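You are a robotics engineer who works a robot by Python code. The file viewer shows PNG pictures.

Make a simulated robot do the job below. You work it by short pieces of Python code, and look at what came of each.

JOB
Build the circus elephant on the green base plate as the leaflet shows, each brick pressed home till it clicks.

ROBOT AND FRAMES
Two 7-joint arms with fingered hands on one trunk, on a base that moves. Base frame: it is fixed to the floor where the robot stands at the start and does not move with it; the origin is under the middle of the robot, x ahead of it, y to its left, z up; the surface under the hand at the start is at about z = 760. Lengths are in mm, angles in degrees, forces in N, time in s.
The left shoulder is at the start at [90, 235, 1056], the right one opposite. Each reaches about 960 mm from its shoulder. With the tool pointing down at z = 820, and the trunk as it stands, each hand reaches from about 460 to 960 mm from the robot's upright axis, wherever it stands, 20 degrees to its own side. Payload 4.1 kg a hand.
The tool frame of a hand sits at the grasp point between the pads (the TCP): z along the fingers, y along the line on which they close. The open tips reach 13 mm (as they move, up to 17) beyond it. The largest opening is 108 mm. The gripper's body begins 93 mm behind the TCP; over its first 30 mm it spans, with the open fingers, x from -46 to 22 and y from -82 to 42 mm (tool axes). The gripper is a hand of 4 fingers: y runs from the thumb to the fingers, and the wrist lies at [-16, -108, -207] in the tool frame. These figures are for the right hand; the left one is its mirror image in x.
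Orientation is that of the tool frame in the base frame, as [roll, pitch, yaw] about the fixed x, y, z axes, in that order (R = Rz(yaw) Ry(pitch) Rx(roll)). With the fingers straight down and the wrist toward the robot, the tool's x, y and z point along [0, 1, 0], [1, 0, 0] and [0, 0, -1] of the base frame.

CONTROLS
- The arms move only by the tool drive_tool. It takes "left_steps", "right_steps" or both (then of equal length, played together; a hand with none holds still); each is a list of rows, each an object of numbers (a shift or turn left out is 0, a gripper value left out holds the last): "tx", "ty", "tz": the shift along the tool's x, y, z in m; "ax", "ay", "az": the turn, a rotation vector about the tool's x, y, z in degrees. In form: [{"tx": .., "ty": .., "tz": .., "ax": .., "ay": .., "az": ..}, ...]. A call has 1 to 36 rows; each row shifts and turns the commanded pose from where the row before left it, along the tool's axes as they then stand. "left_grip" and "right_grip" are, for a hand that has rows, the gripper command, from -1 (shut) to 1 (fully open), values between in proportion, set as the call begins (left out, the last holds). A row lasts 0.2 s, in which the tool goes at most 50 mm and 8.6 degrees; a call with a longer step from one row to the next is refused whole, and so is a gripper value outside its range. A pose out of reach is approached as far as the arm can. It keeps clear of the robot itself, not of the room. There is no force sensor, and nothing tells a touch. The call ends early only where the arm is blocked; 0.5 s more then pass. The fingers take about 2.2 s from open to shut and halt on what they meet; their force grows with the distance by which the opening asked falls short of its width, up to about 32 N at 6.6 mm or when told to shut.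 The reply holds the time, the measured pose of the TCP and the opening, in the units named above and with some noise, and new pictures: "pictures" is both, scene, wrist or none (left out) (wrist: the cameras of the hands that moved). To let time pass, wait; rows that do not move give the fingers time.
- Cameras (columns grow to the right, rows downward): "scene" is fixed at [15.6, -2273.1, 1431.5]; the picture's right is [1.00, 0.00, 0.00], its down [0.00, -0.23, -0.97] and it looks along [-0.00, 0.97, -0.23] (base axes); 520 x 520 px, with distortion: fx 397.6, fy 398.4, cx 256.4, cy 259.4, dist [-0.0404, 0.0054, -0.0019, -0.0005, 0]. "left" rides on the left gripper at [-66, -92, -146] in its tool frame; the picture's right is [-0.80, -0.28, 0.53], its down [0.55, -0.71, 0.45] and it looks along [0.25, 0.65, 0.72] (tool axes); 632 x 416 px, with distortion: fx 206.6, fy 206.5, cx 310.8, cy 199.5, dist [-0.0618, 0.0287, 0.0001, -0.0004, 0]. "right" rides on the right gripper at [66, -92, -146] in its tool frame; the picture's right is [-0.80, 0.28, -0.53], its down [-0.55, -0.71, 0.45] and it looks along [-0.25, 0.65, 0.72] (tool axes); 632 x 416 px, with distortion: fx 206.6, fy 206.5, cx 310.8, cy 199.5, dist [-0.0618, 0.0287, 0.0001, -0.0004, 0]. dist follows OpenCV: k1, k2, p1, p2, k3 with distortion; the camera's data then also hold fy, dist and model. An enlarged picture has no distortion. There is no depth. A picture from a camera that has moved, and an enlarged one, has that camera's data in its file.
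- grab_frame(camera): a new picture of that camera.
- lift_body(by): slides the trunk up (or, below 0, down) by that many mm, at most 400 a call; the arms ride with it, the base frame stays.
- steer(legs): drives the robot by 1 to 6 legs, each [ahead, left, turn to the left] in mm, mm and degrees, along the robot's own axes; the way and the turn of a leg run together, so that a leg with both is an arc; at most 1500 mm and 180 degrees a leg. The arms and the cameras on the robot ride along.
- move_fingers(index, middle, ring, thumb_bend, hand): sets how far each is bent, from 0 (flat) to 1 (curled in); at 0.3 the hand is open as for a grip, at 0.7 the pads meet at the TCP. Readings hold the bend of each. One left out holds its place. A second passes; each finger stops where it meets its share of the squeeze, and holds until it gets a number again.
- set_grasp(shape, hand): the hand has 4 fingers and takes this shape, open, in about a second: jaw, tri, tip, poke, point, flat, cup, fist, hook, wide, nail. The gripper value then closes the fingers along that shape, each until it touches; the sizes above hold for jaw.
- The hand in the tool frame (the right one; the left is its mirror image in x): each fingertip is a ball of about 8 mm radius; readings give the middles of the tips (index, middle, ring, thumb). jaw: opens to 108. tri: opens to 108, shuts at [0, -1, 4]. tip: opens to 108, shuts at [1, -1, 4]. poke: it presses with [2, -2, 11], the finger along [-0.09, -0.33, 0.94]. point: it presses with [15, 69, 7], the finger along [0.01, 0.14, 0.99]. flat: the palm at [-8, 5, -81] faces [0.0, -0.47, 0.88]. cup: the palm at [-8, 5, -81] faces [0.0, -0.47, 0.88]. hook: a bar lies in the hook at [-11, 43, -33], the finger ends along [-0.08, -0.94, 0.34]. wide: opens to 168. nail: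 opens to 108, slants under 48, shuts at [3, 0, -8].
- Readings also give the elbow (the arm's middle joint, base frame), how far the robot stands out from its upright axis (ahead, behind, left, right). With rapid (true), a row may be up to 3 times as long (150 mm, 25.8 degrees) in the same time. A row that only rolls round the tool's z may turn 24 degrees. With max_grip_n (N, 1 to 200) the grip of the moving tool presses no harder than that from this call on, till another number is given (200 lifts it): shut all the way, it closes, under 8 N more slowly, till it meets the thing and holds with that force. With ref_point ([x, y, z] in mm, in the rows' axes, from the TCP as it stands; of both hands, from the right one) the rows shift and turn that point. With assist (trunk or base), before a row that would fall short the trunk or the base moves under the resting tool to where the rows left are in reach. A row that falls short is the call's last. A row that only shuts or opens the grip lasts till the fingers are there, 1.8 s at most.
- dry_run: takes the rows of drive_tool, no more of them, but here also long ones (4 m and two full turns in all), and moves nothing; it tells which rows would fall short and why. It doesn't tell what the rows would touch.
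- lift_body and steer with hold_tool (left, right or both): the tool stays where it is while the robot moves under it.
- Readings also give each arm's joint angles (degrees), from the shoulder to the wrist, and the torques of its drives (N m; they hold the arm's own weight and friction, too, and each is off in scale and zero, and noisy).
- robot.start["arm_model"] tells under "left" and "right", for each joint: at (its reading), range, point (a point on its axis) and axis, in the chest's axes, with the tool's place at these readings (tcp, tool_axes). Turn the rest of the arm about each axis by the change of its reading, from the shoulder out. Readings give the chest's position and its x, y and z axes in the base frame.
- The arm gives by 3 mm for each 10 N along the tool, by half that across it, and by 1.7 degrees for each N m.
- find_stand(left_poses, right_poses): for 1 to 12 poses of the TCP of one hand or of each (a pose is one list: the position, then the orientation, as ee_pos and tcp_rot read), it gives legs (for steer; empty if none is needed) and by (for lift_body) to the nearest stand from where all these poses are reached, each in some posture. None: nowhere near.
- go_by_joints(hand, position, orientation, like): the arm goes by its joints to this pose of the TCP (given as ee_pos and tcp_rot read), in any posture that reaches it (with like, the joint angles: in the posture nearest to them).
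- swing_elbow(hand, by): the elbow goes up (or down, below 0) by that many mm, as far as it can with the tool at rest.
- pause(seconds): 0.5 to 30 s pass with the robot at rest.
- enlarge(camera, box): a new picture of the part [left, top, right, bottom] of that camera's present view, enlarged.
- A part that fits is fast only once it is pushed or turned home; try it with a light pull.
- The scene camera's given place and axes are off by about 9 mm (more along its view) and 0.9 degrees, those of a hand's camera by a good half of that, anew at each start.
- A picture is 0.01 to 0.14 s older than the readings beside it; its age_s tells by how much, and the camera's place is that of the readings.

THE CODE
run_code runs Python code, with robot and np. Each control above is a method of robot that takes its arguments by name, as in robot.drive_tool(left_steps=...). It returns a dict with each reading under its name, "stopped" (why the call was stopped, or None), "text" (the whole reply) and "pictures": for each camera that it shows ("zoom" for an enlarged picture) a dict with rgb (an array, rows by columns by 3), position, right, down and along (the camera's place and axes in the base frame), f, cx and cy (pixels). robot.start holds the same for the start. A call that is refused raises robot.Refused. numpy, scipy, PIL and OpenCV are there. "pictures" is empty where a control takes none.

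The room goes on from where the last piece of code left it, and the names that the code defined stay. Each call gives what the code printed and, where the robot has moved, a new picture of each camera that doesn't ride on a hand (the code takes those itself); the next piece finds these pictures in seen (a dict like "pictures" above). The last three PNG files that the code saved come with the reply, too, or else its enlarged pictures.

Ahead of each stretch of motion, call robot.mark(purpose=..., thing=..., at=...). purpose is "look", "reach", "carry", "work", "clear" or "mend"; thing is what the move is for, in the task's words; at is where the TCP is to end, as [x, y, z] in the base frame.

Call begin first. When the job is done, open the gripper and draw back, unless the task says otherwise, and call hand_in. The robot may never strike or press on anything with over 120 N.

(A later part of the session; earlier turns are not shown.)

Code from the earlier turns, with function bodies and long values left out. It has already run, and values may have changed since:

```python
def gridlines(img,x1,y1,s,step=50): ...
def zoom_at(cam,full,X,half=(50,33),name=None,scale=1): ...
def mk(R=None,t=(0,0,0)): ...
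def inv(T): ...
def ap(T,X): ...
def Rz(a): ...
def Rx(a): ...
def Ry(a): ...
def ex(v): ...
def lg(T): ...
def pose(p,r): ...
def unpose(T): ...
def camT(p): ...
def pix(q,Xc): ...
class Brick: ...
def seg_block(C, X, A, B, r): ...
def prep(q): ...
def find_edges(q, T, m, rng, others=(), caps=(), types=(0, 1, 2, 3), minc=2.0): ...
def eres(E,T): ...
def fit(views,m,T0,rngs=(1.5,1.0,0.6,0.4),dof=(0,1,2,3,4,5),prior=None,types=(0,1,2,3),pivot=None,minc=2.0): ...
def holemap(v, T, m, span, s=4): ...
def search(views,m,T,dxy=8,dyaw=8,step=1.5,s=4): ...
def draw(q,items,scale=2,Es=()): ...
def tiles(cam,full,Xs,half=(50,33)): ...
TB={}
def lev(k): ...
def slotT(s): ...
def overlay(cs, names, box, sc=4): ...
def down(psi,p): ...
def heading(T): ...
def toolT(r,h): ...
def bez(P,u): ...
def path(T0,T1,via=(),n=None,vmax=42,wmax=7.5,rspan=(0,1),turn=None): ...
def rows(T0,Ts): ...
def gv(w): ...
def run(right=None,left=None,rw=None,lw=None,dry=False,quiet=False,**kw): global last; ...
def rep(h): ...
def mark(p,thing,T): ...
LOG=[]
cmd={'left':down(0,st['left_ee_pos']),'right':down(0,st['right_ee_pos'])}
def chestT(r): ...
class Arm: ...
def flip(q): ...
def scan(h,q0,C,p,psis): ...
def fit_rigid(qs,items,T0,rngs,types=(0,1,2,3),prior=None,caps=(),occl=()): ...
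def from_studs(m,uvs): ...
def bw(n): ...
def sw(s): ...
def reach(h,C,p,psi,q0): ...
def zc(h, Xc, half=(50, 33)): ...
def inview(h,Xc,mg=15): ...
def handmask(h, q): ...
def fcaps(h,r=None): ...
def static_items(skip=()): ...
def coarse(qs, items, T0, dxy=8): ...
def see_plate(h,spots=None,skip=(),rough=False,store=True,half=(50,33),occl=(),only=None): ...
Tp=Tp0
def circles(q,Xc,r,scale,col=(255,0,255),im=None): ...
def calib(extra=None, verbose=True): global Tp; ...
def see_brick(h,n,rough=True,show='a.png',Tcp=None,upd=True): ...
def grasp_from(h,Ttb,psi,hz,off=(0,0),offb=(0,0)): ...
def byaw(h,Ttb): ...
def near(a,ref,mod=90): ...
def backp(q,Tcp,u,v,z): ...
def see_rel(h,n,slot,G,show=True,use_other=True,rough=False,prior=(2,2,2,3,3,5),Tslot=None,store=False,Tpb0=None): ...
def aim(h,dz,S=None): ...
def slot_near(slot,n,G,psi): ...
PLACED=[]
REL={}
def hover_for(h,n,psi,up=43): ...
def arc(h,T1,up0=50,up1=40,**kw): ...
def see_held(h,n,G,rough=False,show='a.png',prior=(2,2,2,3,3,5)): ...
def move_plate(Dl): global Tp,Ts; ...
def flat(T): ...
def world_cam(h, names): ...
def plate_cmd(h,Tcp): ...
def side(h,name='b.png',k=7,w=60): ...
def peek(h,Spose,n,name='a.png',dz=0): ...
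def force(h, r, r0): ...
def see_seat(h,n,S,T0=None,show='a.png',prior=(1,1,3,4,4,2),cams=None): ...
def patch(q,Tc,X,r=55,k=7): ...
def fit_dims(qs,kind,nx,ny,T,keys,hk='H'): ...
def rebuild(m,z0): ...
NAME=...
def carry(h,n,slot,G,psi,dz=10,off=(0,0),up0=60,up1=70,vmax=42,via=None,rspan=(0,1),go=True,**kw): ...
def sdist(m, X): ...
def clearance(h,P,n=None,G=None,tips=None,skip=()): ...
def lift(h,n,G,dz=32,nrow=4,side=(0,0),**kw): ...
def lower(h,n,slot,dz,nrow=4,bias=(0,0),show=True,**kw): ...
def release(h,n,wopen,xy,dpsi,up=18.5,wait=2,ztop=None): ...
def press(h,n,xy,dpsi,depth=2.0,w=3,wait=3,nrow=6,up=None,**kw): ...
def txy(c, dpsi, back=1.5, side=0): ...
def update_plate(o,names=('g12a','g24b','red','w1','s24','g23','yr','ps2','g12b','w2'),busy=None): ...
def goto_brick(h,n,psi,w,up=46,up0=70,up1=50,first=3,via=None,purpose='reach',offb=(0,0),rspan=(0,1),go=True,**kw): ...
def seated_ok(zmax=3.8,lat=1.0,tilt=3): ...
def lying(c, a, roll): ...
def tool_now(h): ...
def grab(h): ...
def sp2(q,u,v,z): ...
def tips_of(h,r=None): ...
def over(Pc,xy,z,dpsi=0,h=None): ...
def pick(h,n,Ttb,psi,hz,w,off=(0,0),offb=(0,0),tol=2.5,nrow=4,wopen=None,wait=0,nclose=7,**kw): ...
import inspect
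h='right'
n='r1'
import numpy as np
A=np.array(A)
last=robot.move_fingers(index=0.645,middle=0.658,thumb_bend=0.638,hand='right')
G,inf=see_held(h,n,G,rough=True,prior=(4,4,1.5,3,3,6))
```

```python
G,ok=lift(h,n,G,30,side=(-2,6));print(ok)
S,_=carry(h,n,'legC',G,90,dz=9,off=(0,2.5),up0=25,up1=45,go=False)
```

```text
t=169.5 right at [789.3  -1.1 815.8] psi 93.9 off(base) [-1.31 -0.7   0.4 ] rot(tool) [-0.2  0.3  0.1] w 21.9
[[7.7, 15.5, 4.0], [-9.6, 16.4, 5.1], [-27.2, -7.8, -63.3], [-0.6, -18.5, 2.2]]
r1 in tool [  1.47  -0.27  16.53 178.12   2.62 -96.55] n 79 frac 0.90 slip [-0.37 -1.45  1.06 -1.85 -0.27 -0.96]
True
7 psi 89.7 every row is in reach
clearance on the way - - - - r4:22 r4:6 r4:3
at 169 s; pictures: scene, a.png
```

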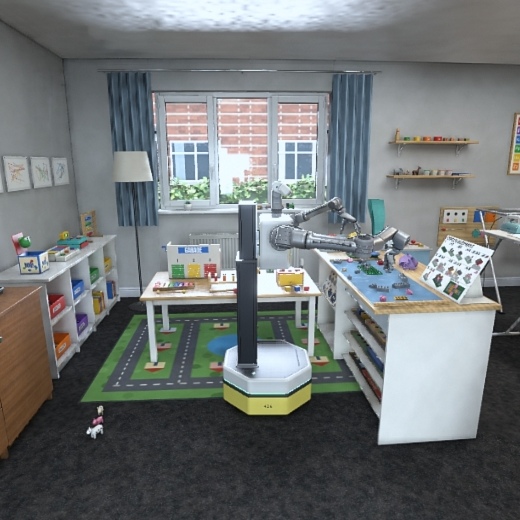

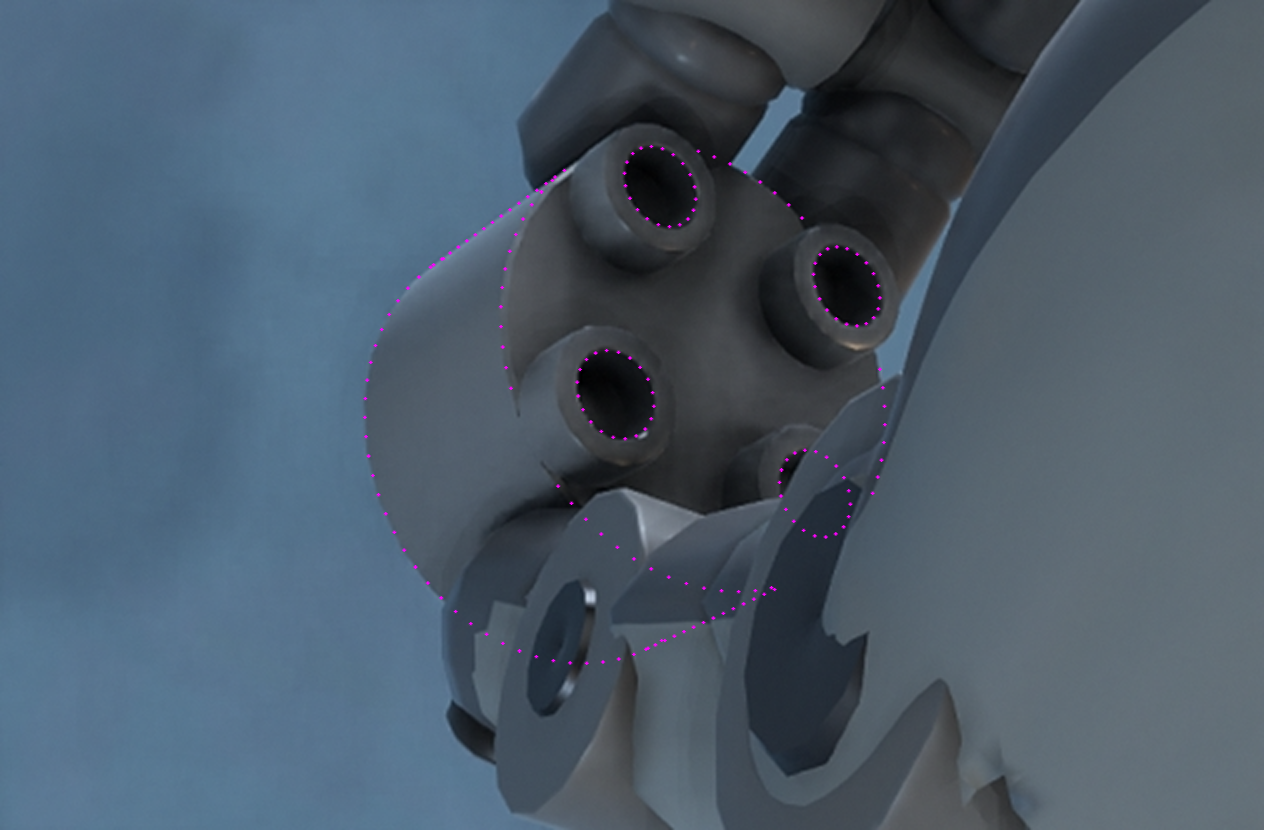

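```python
S,ok=carry(h,n,'legC',G,90,dz=9,off=(0,3),up0=25,up1=45,vmax=34)
T,G=see_rel(h,n,'legC',G,Tslot=S,rough=True,store=True)
```

```text
8 psi 89.7 every row is in reach
clearance on the way - - - - - r4:19 r4:5 r4:4
t=171.5 right at [743.  169.1 799.2] psi 89.8 off(base) [-2.41 -0.12  0.36] rot(tool) [-0.13 -0.03 -0.04] w 21.9
[[7.7, 15.5, 4.0], [-9.6, 16.4, 5.1], [-27.2, -7.8, -63.3], [-0.6, -18.5, 2.2]]
plate n 1896 frac 0.96 shift [-0.32 -0.53  0.03 -0.02 -0.02 -0.07]  | other: plate n 1243 frac 0.94
 own view: err [ 1.1   1.65  9.69 -0.1   0.02  0.15] n 78 frac 0.89 sd [0.39 0.3  0.62 0.38 0.51 0.45]
 both    : err [ 0.95  1.73  9.45 -0.18  0.03  0.15] n 112 frac 0.79 sd [0.13 0.1  0.21 0.36 0.5  0.46]
 slip in hand [ 0.08 -0.06  0.03 -0.2  -0.09  0.04]
at 171 s; pictures: scene, a.png
```

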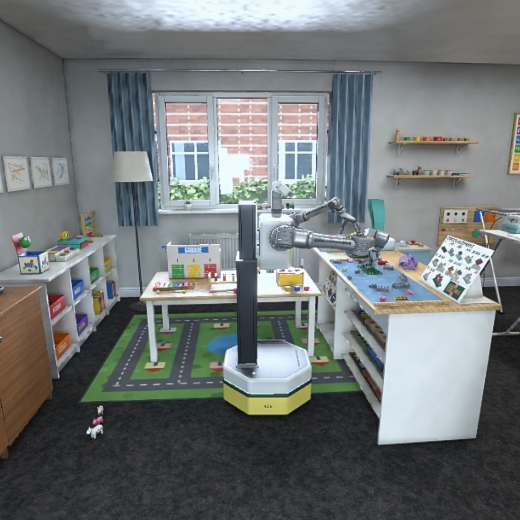

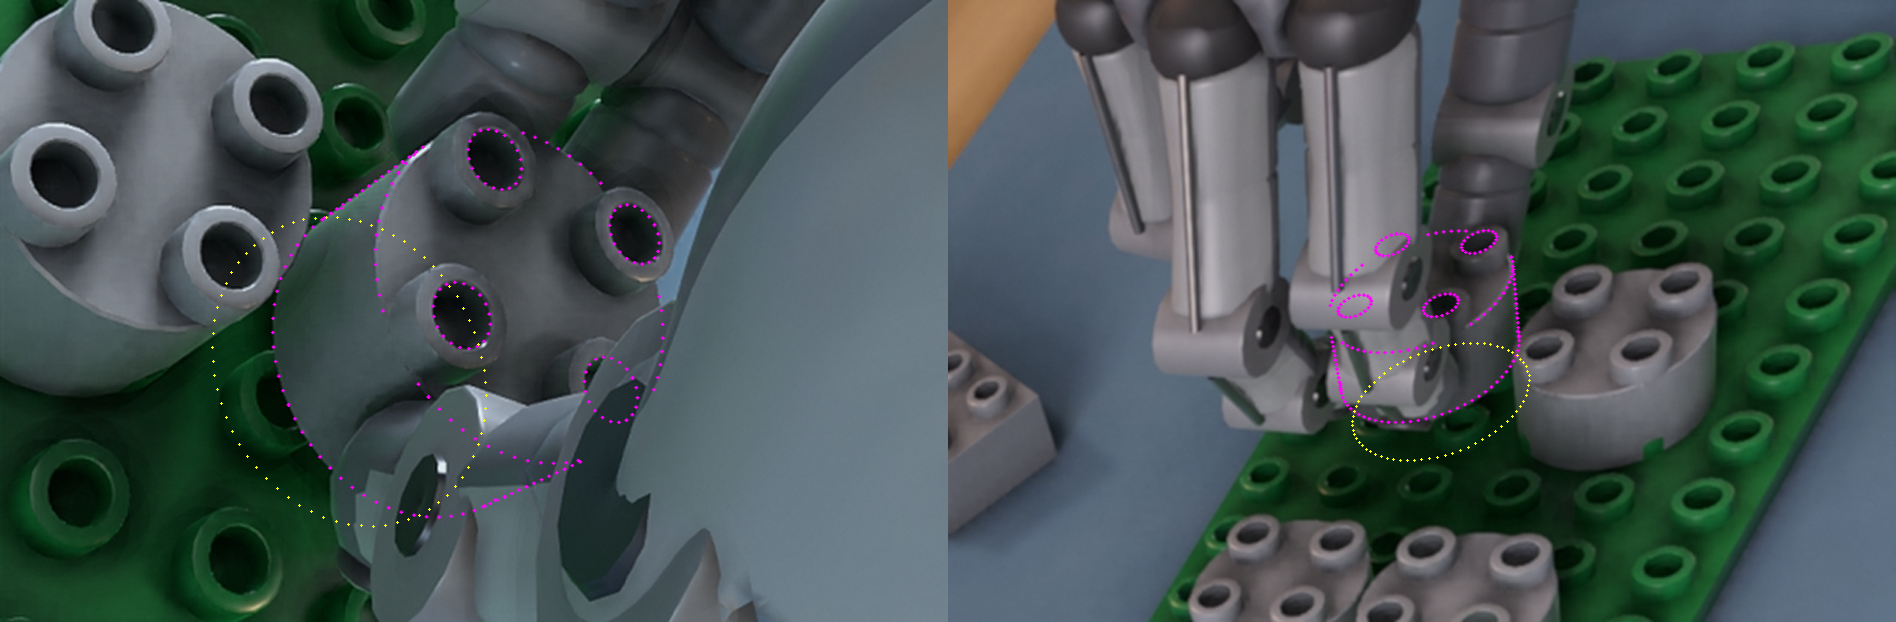

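```python
T,G=lower(h,n,'legC',1.1,bias=(0,0.1));print(seated_ok())
```

```text
t=172.8 right at [741.  172.6 793.5] psi 89.7 off(base) [-2.63  2.62  3.01] rot(tool) [-0.13  0.15 -0.08] w 23.7
[[7.7, 15.5, 4.0], [-8.8, 15.3, 3.7], [-27.2, -7.8, -63.3], [-1.5, -22.0, 4.2]]
plate n 258 frac 0.15 shift [-0.65 -0.6   0.54 -0.02 -0.23 -0.2 ]  | other: plate n 1177 frac 0.94
 own view: err [-1.34 -1.41  2.74  1.37  2.03  0.76] n 81 frac 0.91 sd [0.38 0.29 0.59 0.53 0.66 0.46]
 both    : err [-1.23 -1.45  2.93  1.48  2.05  0.73] n 87 frac 0.64 sd [0.21 0.16 0.34 0.54 0.64 0.45]
 slip in hand [ 0.59 -0.78  0.24  1.7   1.79  0.56]
False
at 173 s; pictures: scene, a.png
```

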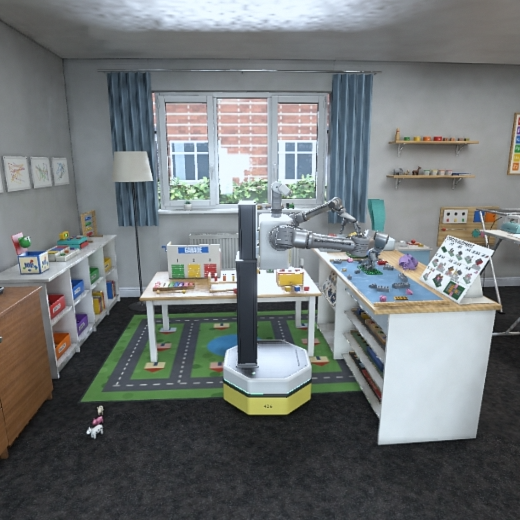

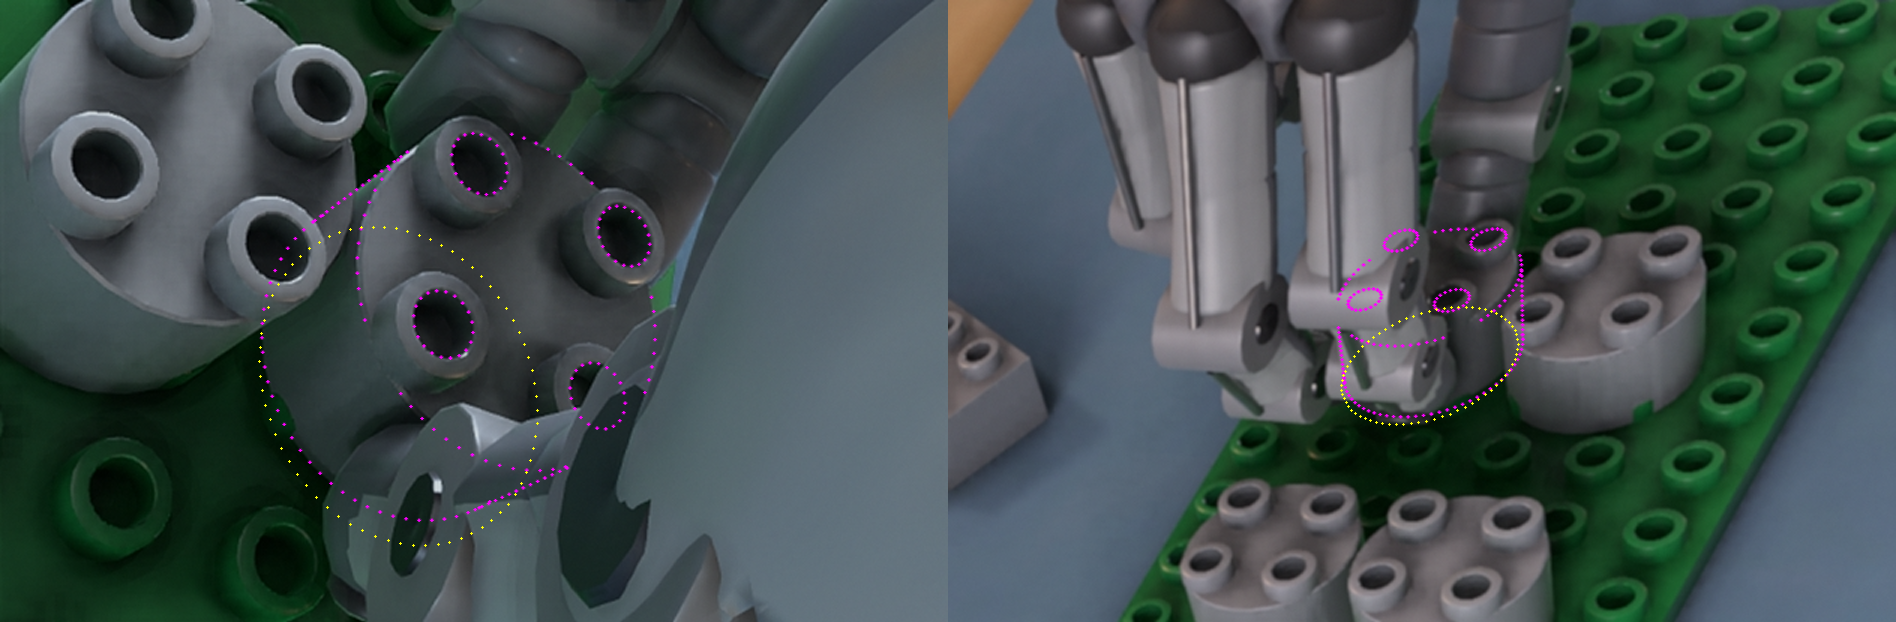

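```python
T,G=see_rel(h,n,'legC',G,Tslot=S,rough=True);print(seated_ok())
```

```text
plate n 1667 frac 0.95 shift [ 0.28 -0.89  0.57 -0.08 -0.03  0.25]  | other: plate n 1185 frac 0.94
 own view: err [ 0.38 -0.16  2.95  1.59  1.87  0.26] n 85 frac 0.90 sd [0.35 0.27 0.6  0.51 0.62 0.45]
 both    : err [ 0.17 -0.05  2.66  1.52  1.92  0.29] n 117 frac 0.84 sd [0.13 0.1  0.2  0.48 0.62 0.44]
 slip in hand [-0.18  0.11 -0.27 -0.03  0.07  0.01]
True
at 173 s; pictures: a.png
```

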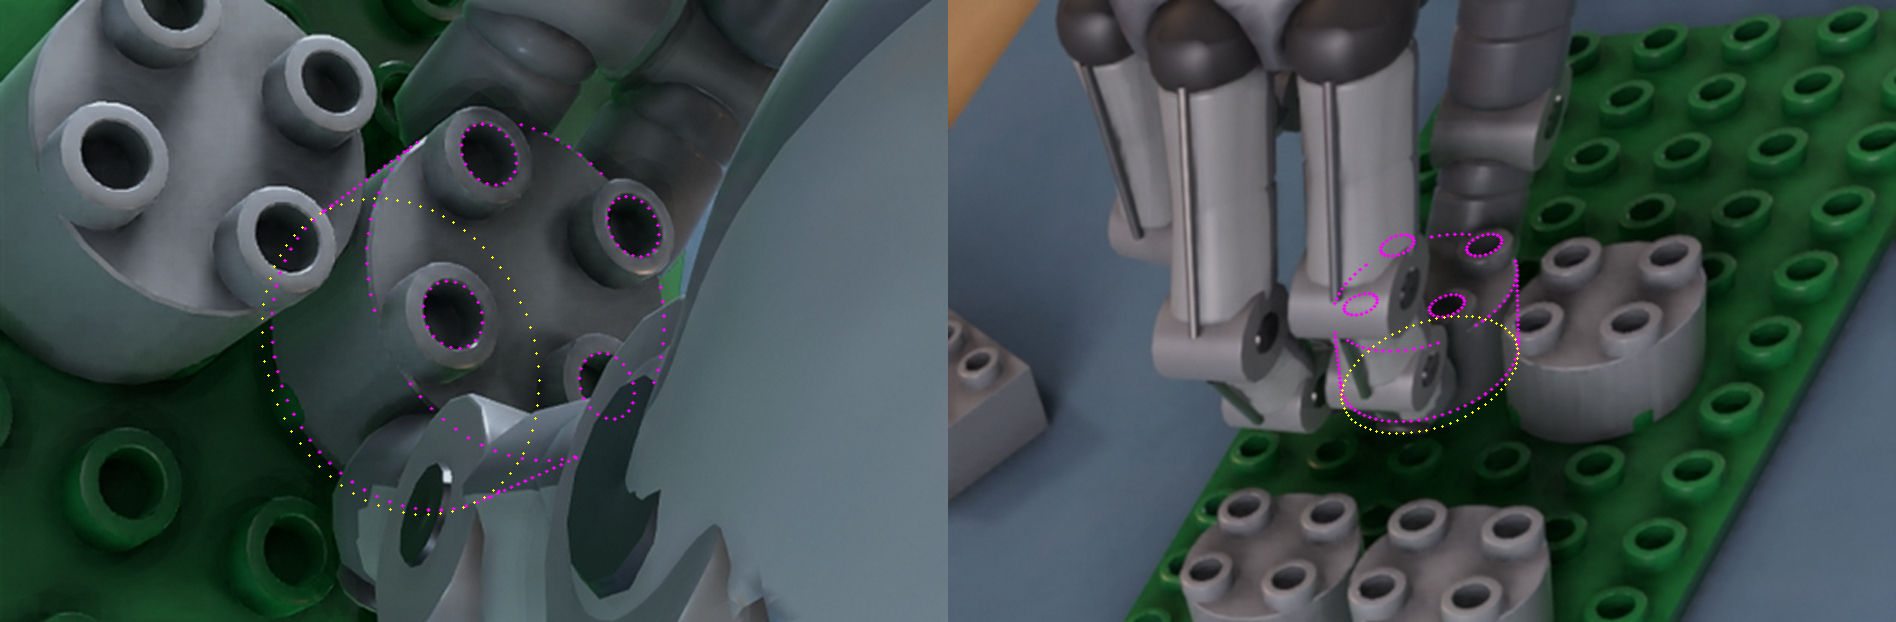

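```python
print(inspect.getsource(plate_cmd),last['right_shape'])
xy=txy(S[:3,3],86)
release(h,n,40,xy,86);print(last['right_shape'],last['right_fingertips'])
T=see_seat(h,n,S,mk(t=[0,0,2])@S)
```

```text
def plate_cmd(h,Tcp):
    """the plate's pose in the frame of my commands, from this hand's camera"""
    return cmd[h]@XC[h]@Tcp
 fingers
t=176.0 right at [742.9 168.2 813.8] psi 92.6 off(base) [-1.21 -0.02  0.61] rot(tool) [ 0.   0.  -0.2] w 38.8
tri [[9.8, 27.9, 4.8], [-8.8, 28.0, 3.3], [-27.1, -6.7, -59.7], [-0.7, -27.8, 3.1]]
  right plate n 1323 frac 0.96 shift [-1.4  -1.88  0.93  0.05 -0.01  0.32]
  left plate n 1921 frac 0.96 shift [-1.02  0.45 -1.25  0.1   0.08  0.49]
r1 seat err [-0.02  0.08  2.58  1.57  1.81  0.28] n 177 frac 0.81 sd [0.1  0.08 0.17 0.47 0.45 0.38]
at 176 s; pictures: scene, a.png
```

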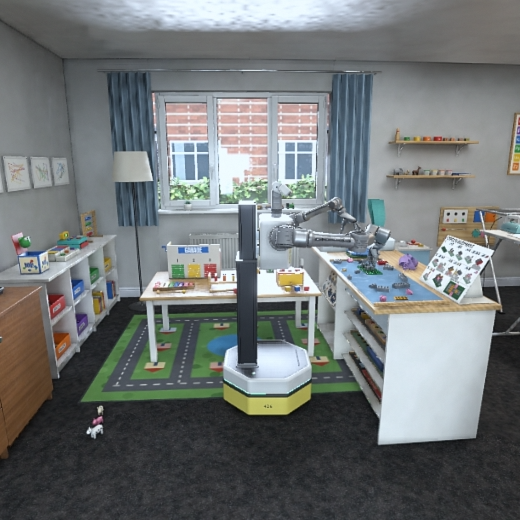

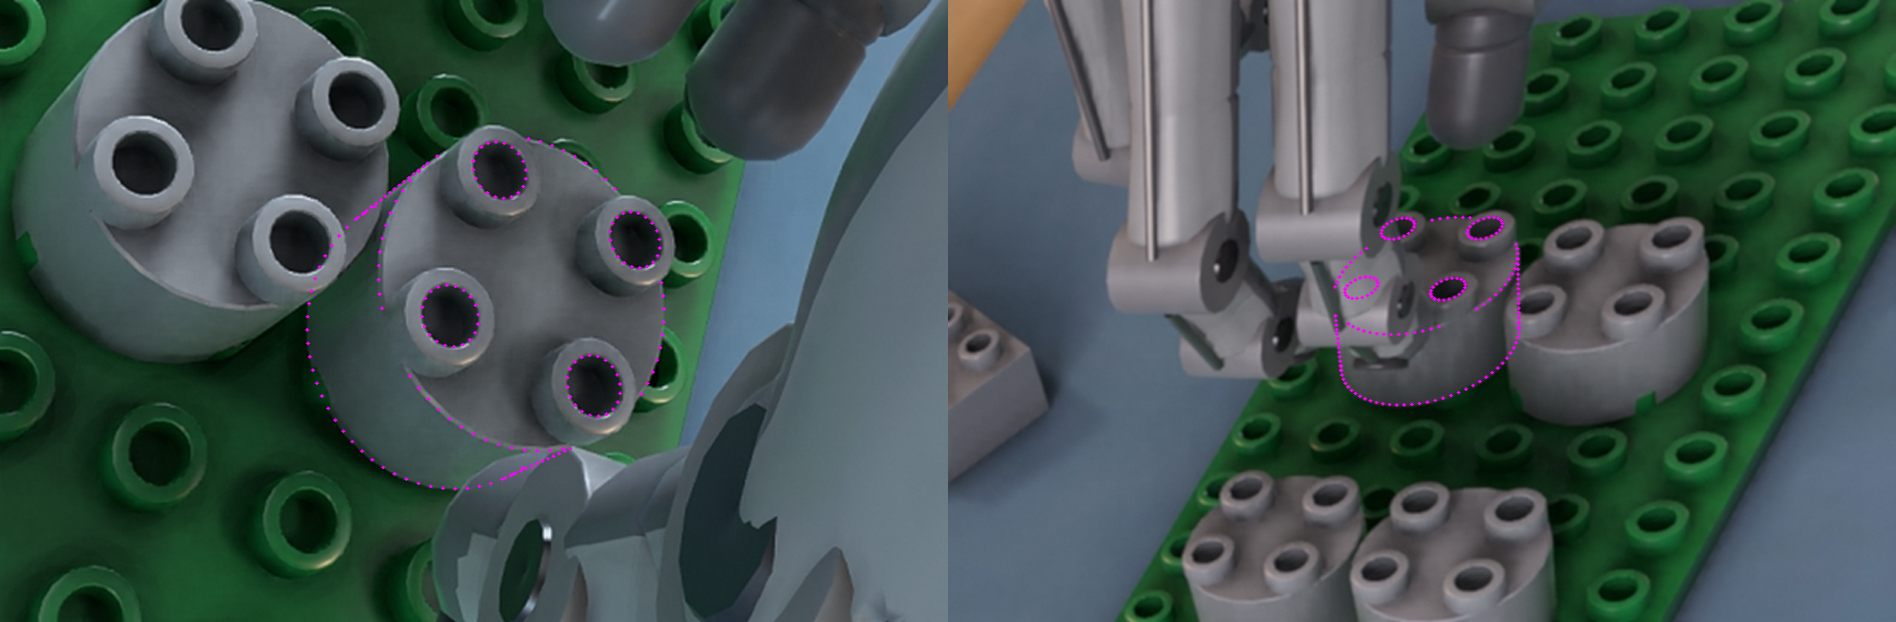

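```python
REL['Pc']=plate_cmd(h,REL['Tc'])
press(h,n,xy,86,depth=3,max_grip_n=30)
T=see_seat(h,n,S)
```

```text
t=179.7 right at [742.4 170.6 807.7] psi 92.7 off(base) [-1.2   1.43 13.7 ] rot(tool) [-0.7   0.   -0.39] w 3.5
[[9.0, 7.7, 3.8], [-9.6, 8.0, 3.5], [-27.6, -6.9, -60.4], [1.1, -10.9, 4.4]] F [  2.95  -3.96 -26.27]
  right plate n 1260 frac 0.97 shift [-0.52 -1.79  0.34 -0.07 -0.04  0.39]
  left plate n 1910 frac 0.95 shift [-1.26  0.1  -1.18  0.03  0.18  0.5 ]
r1 seat err [ 0.07  0.   -0.39 -0.23 -0.38  0.  ] n 81 frac 0.72 sd [0.17 0.12 0.22 0.7  0.97 2.  ]
at 180 s; pictures: scene, a.png
```

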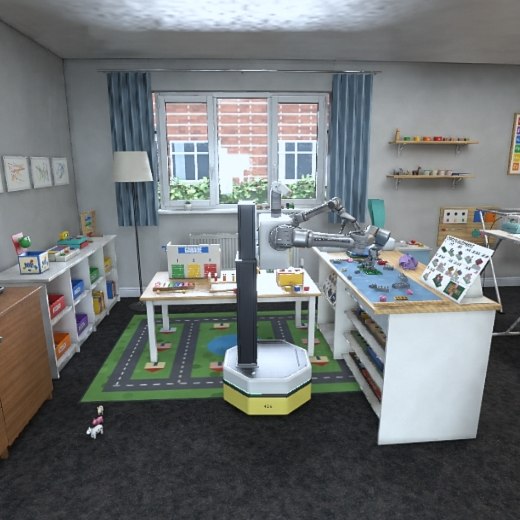

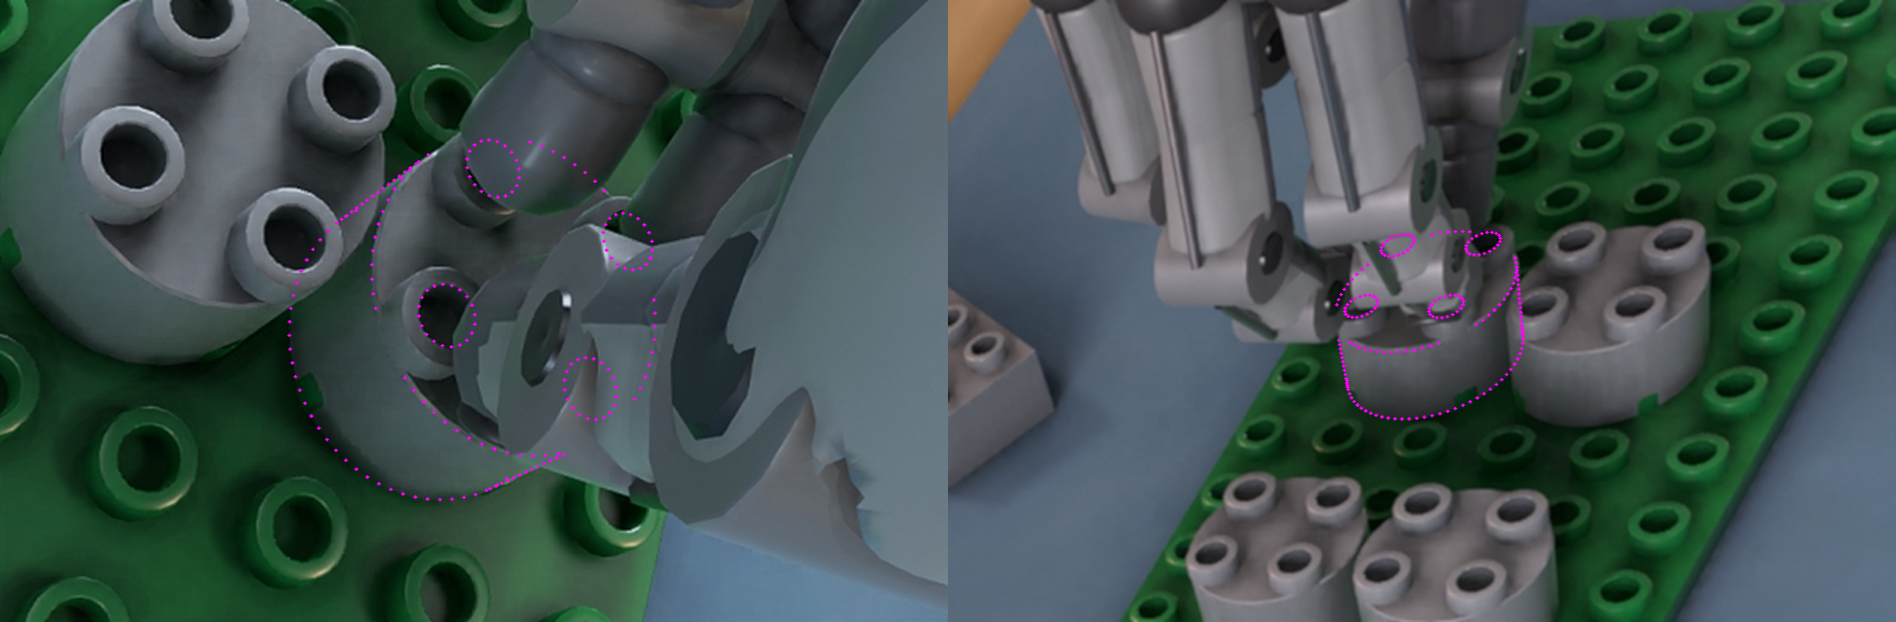

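```python
PLACED.append(n);TB[n]=S
n='b26a';print(NAME[n],unpose(Tp@TB[n]))
Ttb=goto_brick(h,n,-5.7,50,up=48,up0=60,up1=40,rspan=(.1,1))
update_plate('left')
```

```text
grey 2x6 brick (body) [869.37 -24.83 767.28  -0.01   0.06 -95.43]
16 every row is in reach
tip-r1:-8 tip-r1:8 - - - - - - - - - - - - tip-b26a:19 tip-b26a:13
t=183.8 right at [868.7 -26.2 815.1] psi -5.6 off(base) [-0.67 -1.37 -0.18] rot(tool) [ 0.3 -0.  -0.1] w 46.4
[[8.8, 33.1, 4.5], [-8.5, 32.1, 4.2], [-27.6, -6.9, -60.4], [-3.1, -32.8, 3.6]]
b26a n 534 rms 0.27 frac 0.98 vs predicted [ 0.42  1.21  0.1   0.06  0.01 -0.06] sd [0.05 0.09 0.18 0.13 0.13 0.09]
brick in tool [   1.43    2.4    47.2  -179.6    -0.02  179.84]
world left 1032 0.73 [ 0.27  0.63 -1.92  0.02  0.14  0.07]
plate n 2509 0.93
plate moved [-0.59 -0.18  0.    0.    0.    0.4 ] ; from its start [  8.98 -21.02] 1.3 deg
at 184 s; pictures: scene, a.png
```

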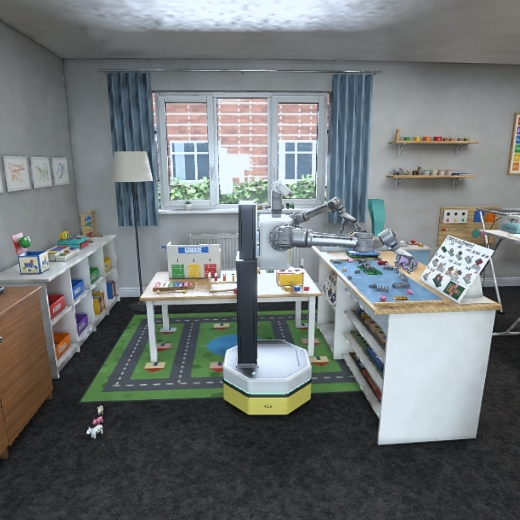

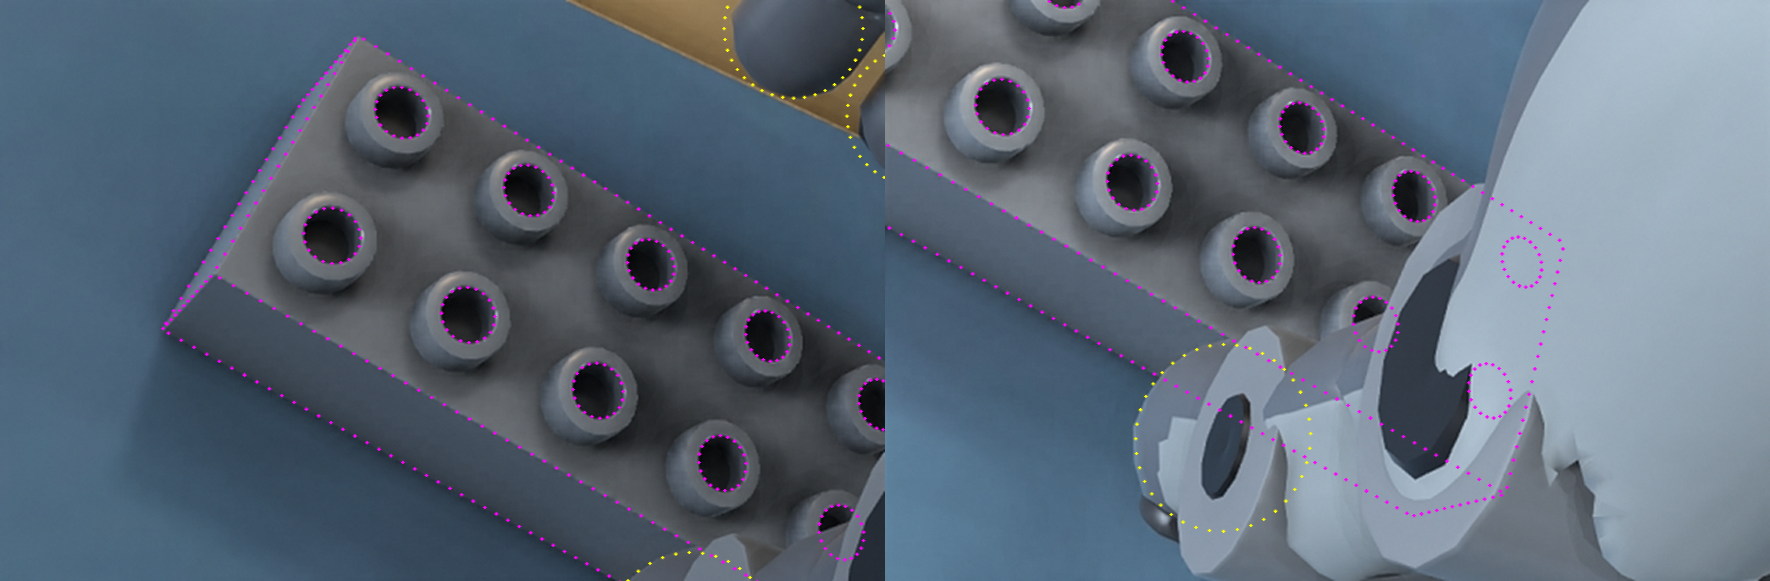

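```python
psi=near(byaw(h,Ttb),-5.7);print(psi)
G,ok=pick(h,n,Ttb,psi,15.5,18,off=(0.5,0),nrow=4,nclose=5,max_grip_n=18);print(ok)
if ok: G,ok=lift(h,n,G,30,side=(-4,6));print(ok)
S,_=carry(h,n,'bodyA',G,6,dz=9,up0=45,up1=45,go=False)
```

```text
-5.538400539044318
t=185.0 right at [870.5 -25.  781.9] psi -5.6 off(base) [-0.65  0.18 -1.68] rot(tool) [0.1  0.1  0.06] w 46.4
b26a n 435 rms 0.28 frac 0.98 vs predicted [-0.29 -0.25 -0.38  0.03  0.02 -0.01] sd [0.05 0.1  0.16 0.12 0.13 0.1 ]
brick in tool [   0.75    0.45   14.45 -179.87    0.03  179.9 ] off [-0.85 -0.15 -1.05] [[8.8, 33.1, 4.5], [-8.5, 32.1, 4.2], [-27.6, -6.9, -60.4], [-3.1, -32.8, 3.6]]
t=186.5 right at [870.5 -25.7 785.3] psi -5.7 off(base) [-0.46  0.14  0.88] rot(tool) [-0.    0.1   0.16] w 20.8
[[9.5, 18.5, 3.7], [-10.1, 19.2, 3.9], [-27.8, -6.7, -65.8], [-0.9, -17.9, 3.2]]
b26a in tool [  1.52   0.57  17.07 178.41   0.03 178.05] n 340 frac 0.94 slip [-0.09  0.   -1.78 -1.72 -0.02  1.86]
True
t=187.8 right at [865.  -19.6 813.4] psi -5.6 off(base) [-1.96  0.24 -1.02] rot(tool) [ 0.   -0.    0.06] w 19.5
[[8.9, 17.0, 4.1], [-8.9, 17.7, 4.2], [-27.1, -4.1, -71.4], [-1.7, -19.3, 3.3]]
b26a in tool [  2.12   0.01  16.85 177.82  -0.27 177.29] n 317 frac 0.87 slip [-0.62 -0.55  0.2  -0.59  0.27  0.77]
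True
9 psi 3.9 every row is in reach
clearance on the way - - - - - - - r3:20 r1:6
at 188 s; pictures: scene, b.png, a.png
```

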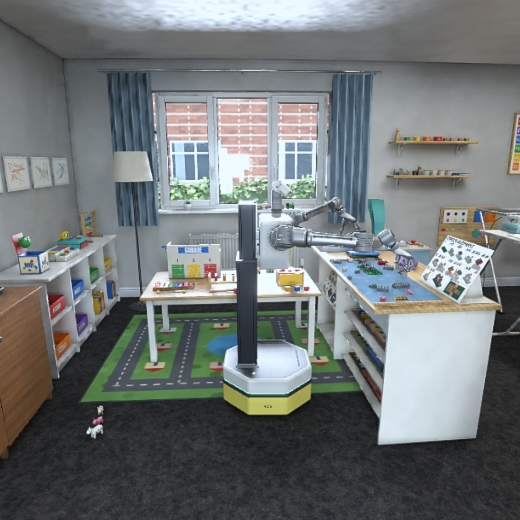

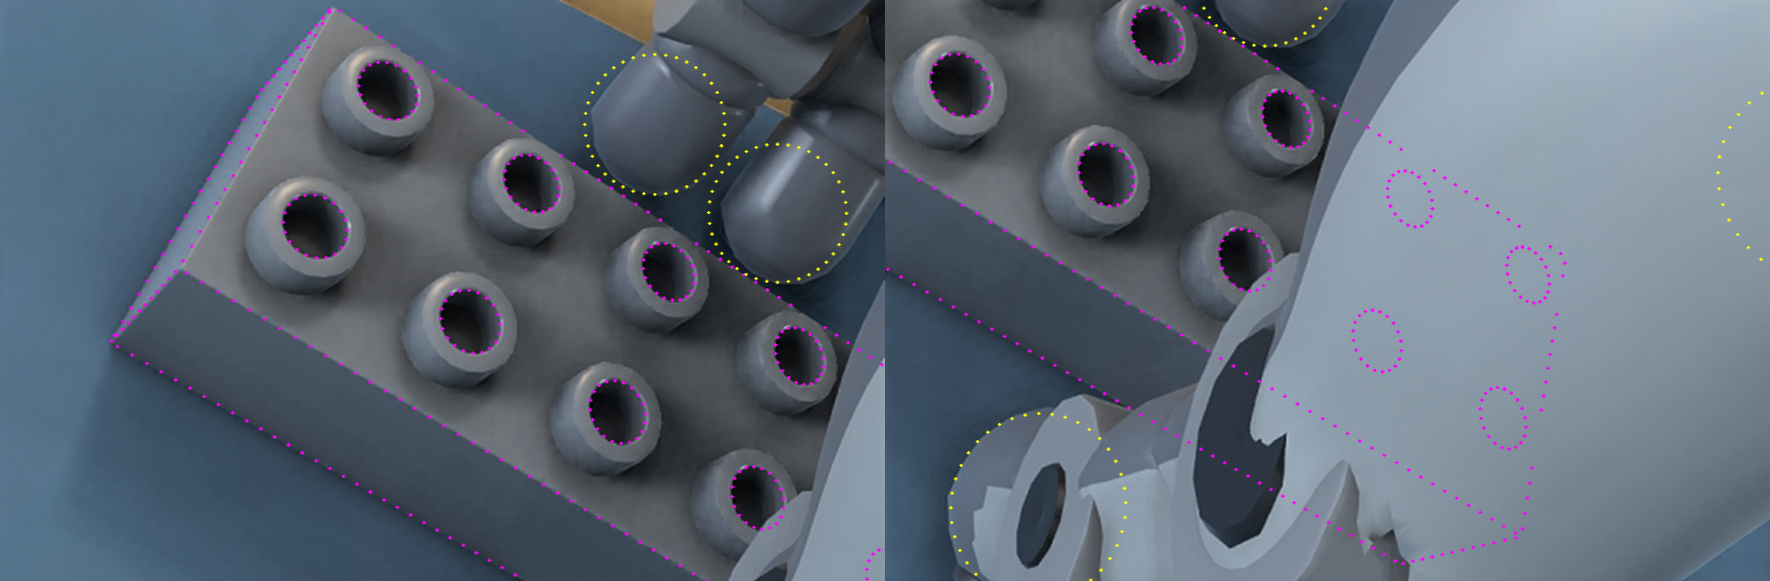

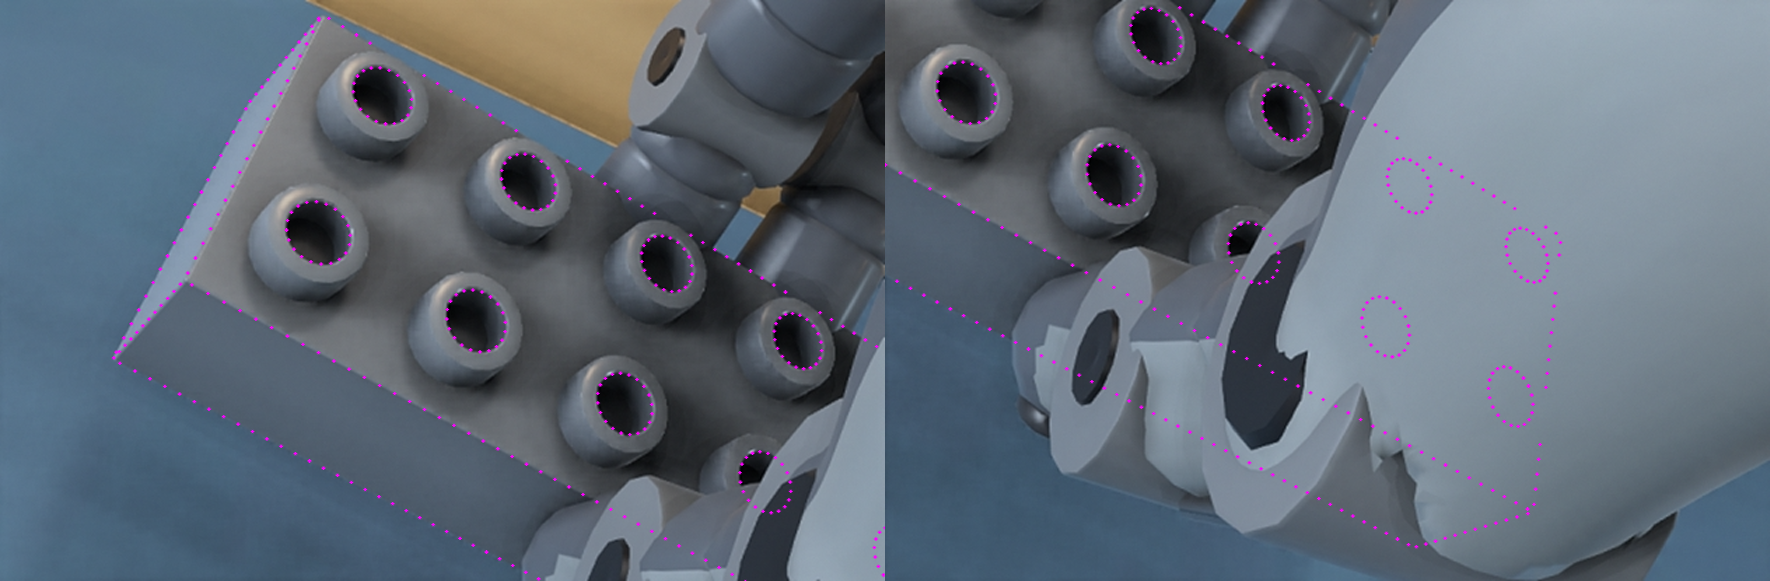

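```python
S,ok=carry(h,n,'bodyA',G,6,dz=9,up0=45,up1=45)
T,G=see_rel(h,n,'bodyA',G,Tslot=S,rough=True,store=True)
```

```text
9 psi 3.9 every row is in reach
clearance on the way - - - - - - - r3:20 r1:6
t=190.2 right at [736.1 200.1 815.3] psi 4.1 off(base) [-0.86  0.32 -3.06] rot(tool) [ 0.39  0.02 -0.22] w 18.8
[[10.3, 16.3, 5.0], [-8.9, 17.7, 4.2], [-27.1, -4.1, -71.4], [-1.7, -19.3, 3.3]]
plate n 1613 frac 0.99 shift [ 0.67  0.63 -0.88  0.11 -0.02  0.  ]  | other: plate n 816 frac 0.91
 own view: err [ 0.97 -1.88  6.8  -0.6  -0.34  0.37] n 328 frac 0.90 sd [0.06 0.13 0.2  0.2  0.18 0.13]
 both    : err [ 0.95 -1.94  6.86 -0.61 -0.34  0.33] n 639 frac 0.87 sd [0.05 0.09 0.13 0.18 0.14 0.1 ]
 slip in hand [ 0.01 -0.05 -0.23 -0.14 -0.39  0.09]
at 190 s; pictures: scene, a.png
```

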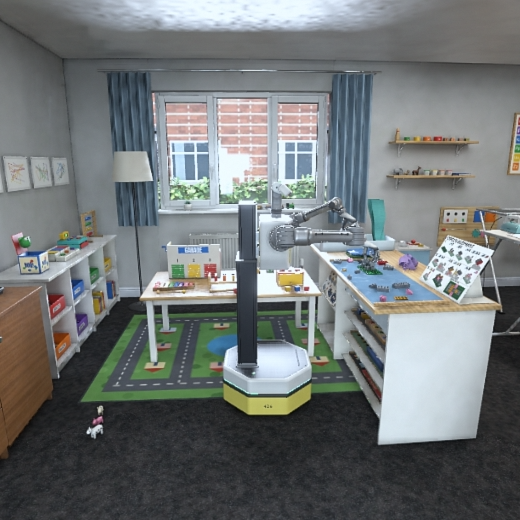

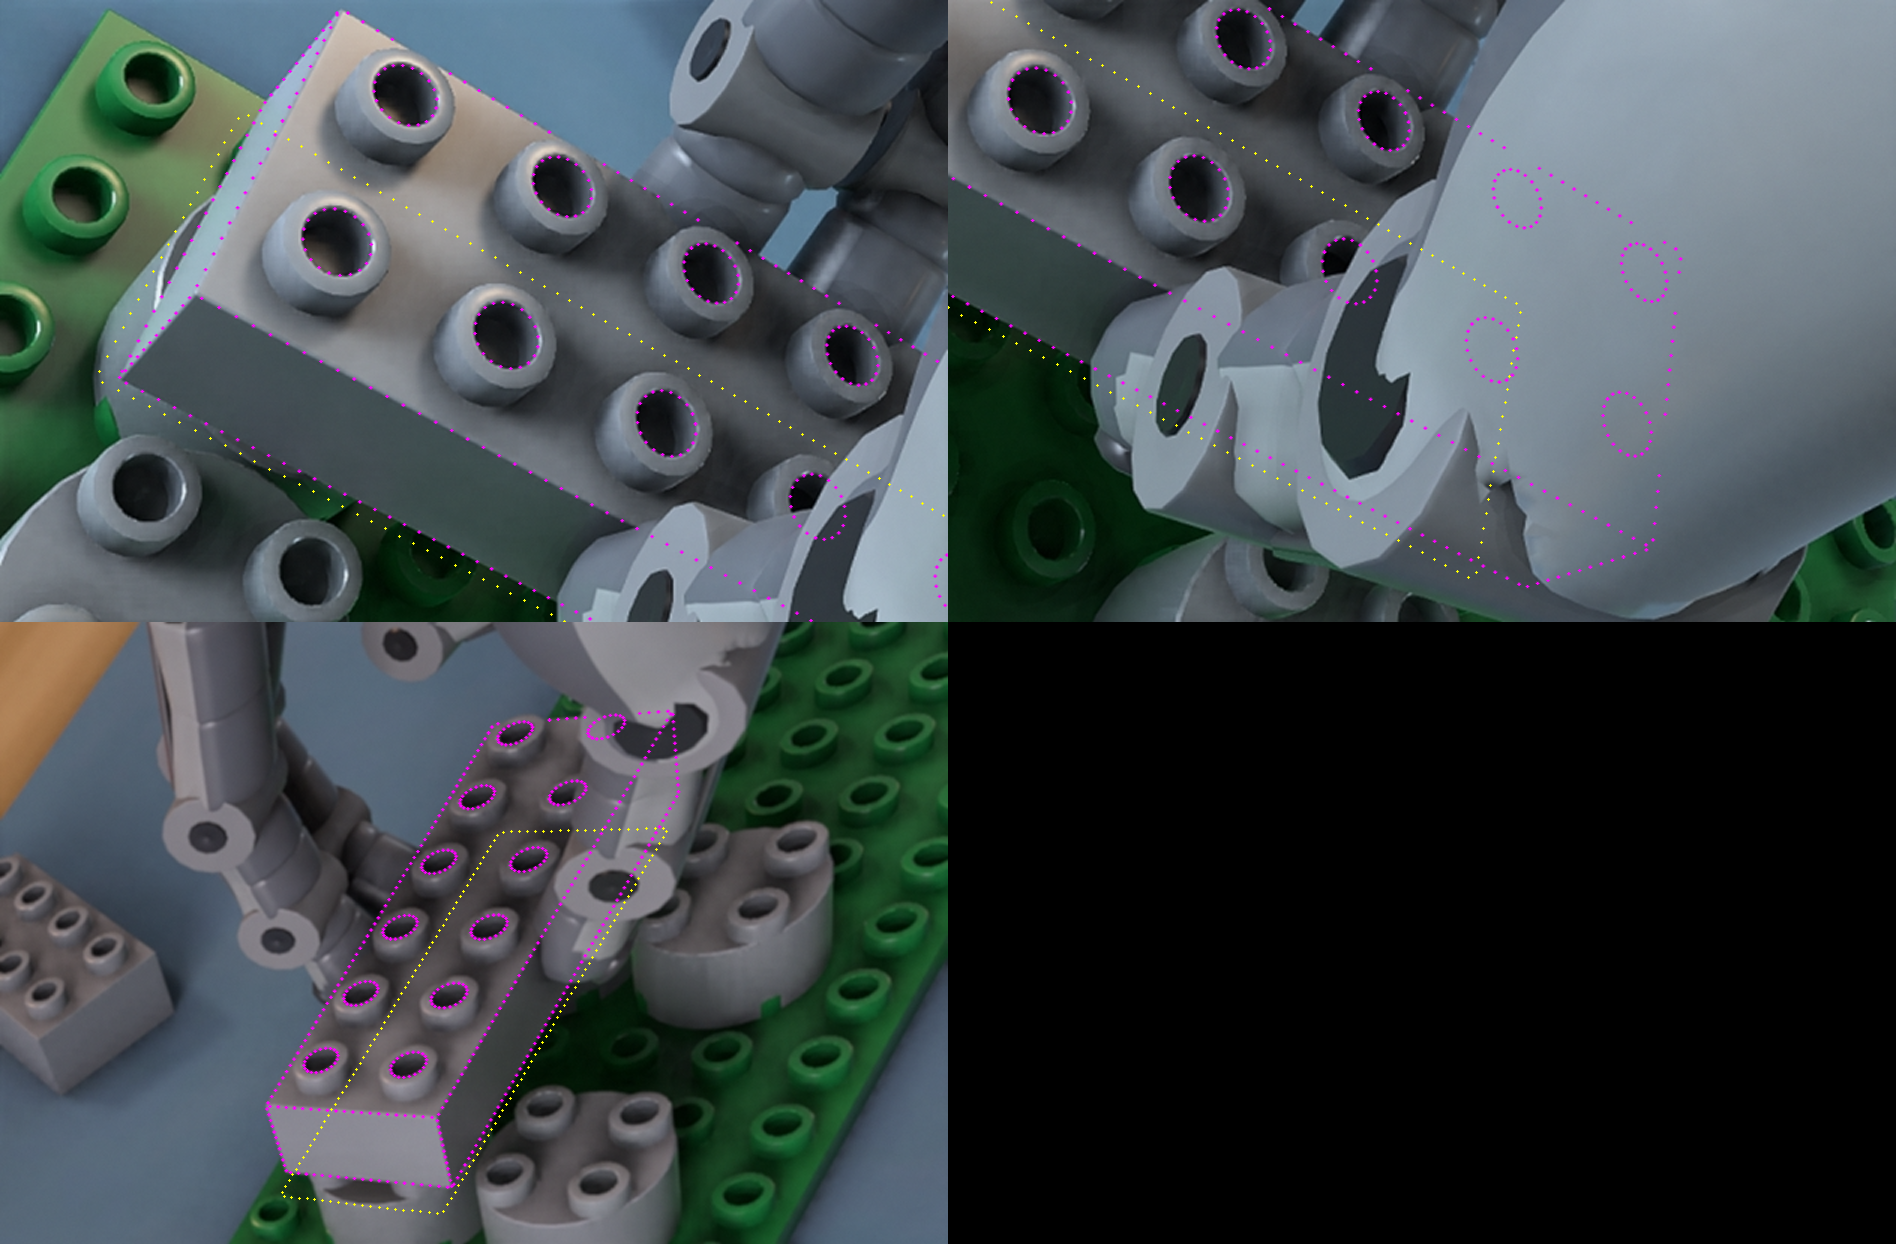

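```python
T,G=lower(h,n,'bodyA',1.2,rough=True);print(seated_ok())
```

```text
t=191.5 right at [736.7 200.7 811.5] psi 3.6 off(base) [-1.95 -0.12 -1.2 ] rot(tool) [ 0.09  0.24 -0.04] w 20.4
[[10.5, 17.5, 4.2], [-8.9, 17.7, 4.2], [-27.1, -4.1, -71.4], [-1.7, -19.3, 3.3]]
plate n 1581 frac 0.99 shift [ 0.58  0.22 -0.6   0.05  0.04 -0.18]  | other: plate n 793 frac 0.90
 own view: err [ 0.11  0.04  3.36  0.1   0.12 -0.02] n 338 frac 0.91 sd [0.06 0.12 0.19 0.19 0.18 0.13]
 both    : err [ 0.1  -0.01  3.42  0.09  0.1  -0.05] n 663 frac 0.89 sd [0.05 0.09 0.13 0.18 0.14 0.1 ]
 slip in hand [ 0.11 -0.07  0.55 -0.25 -0.12 -0.06]
True
at 192 s; pictures: scene, a.png
```

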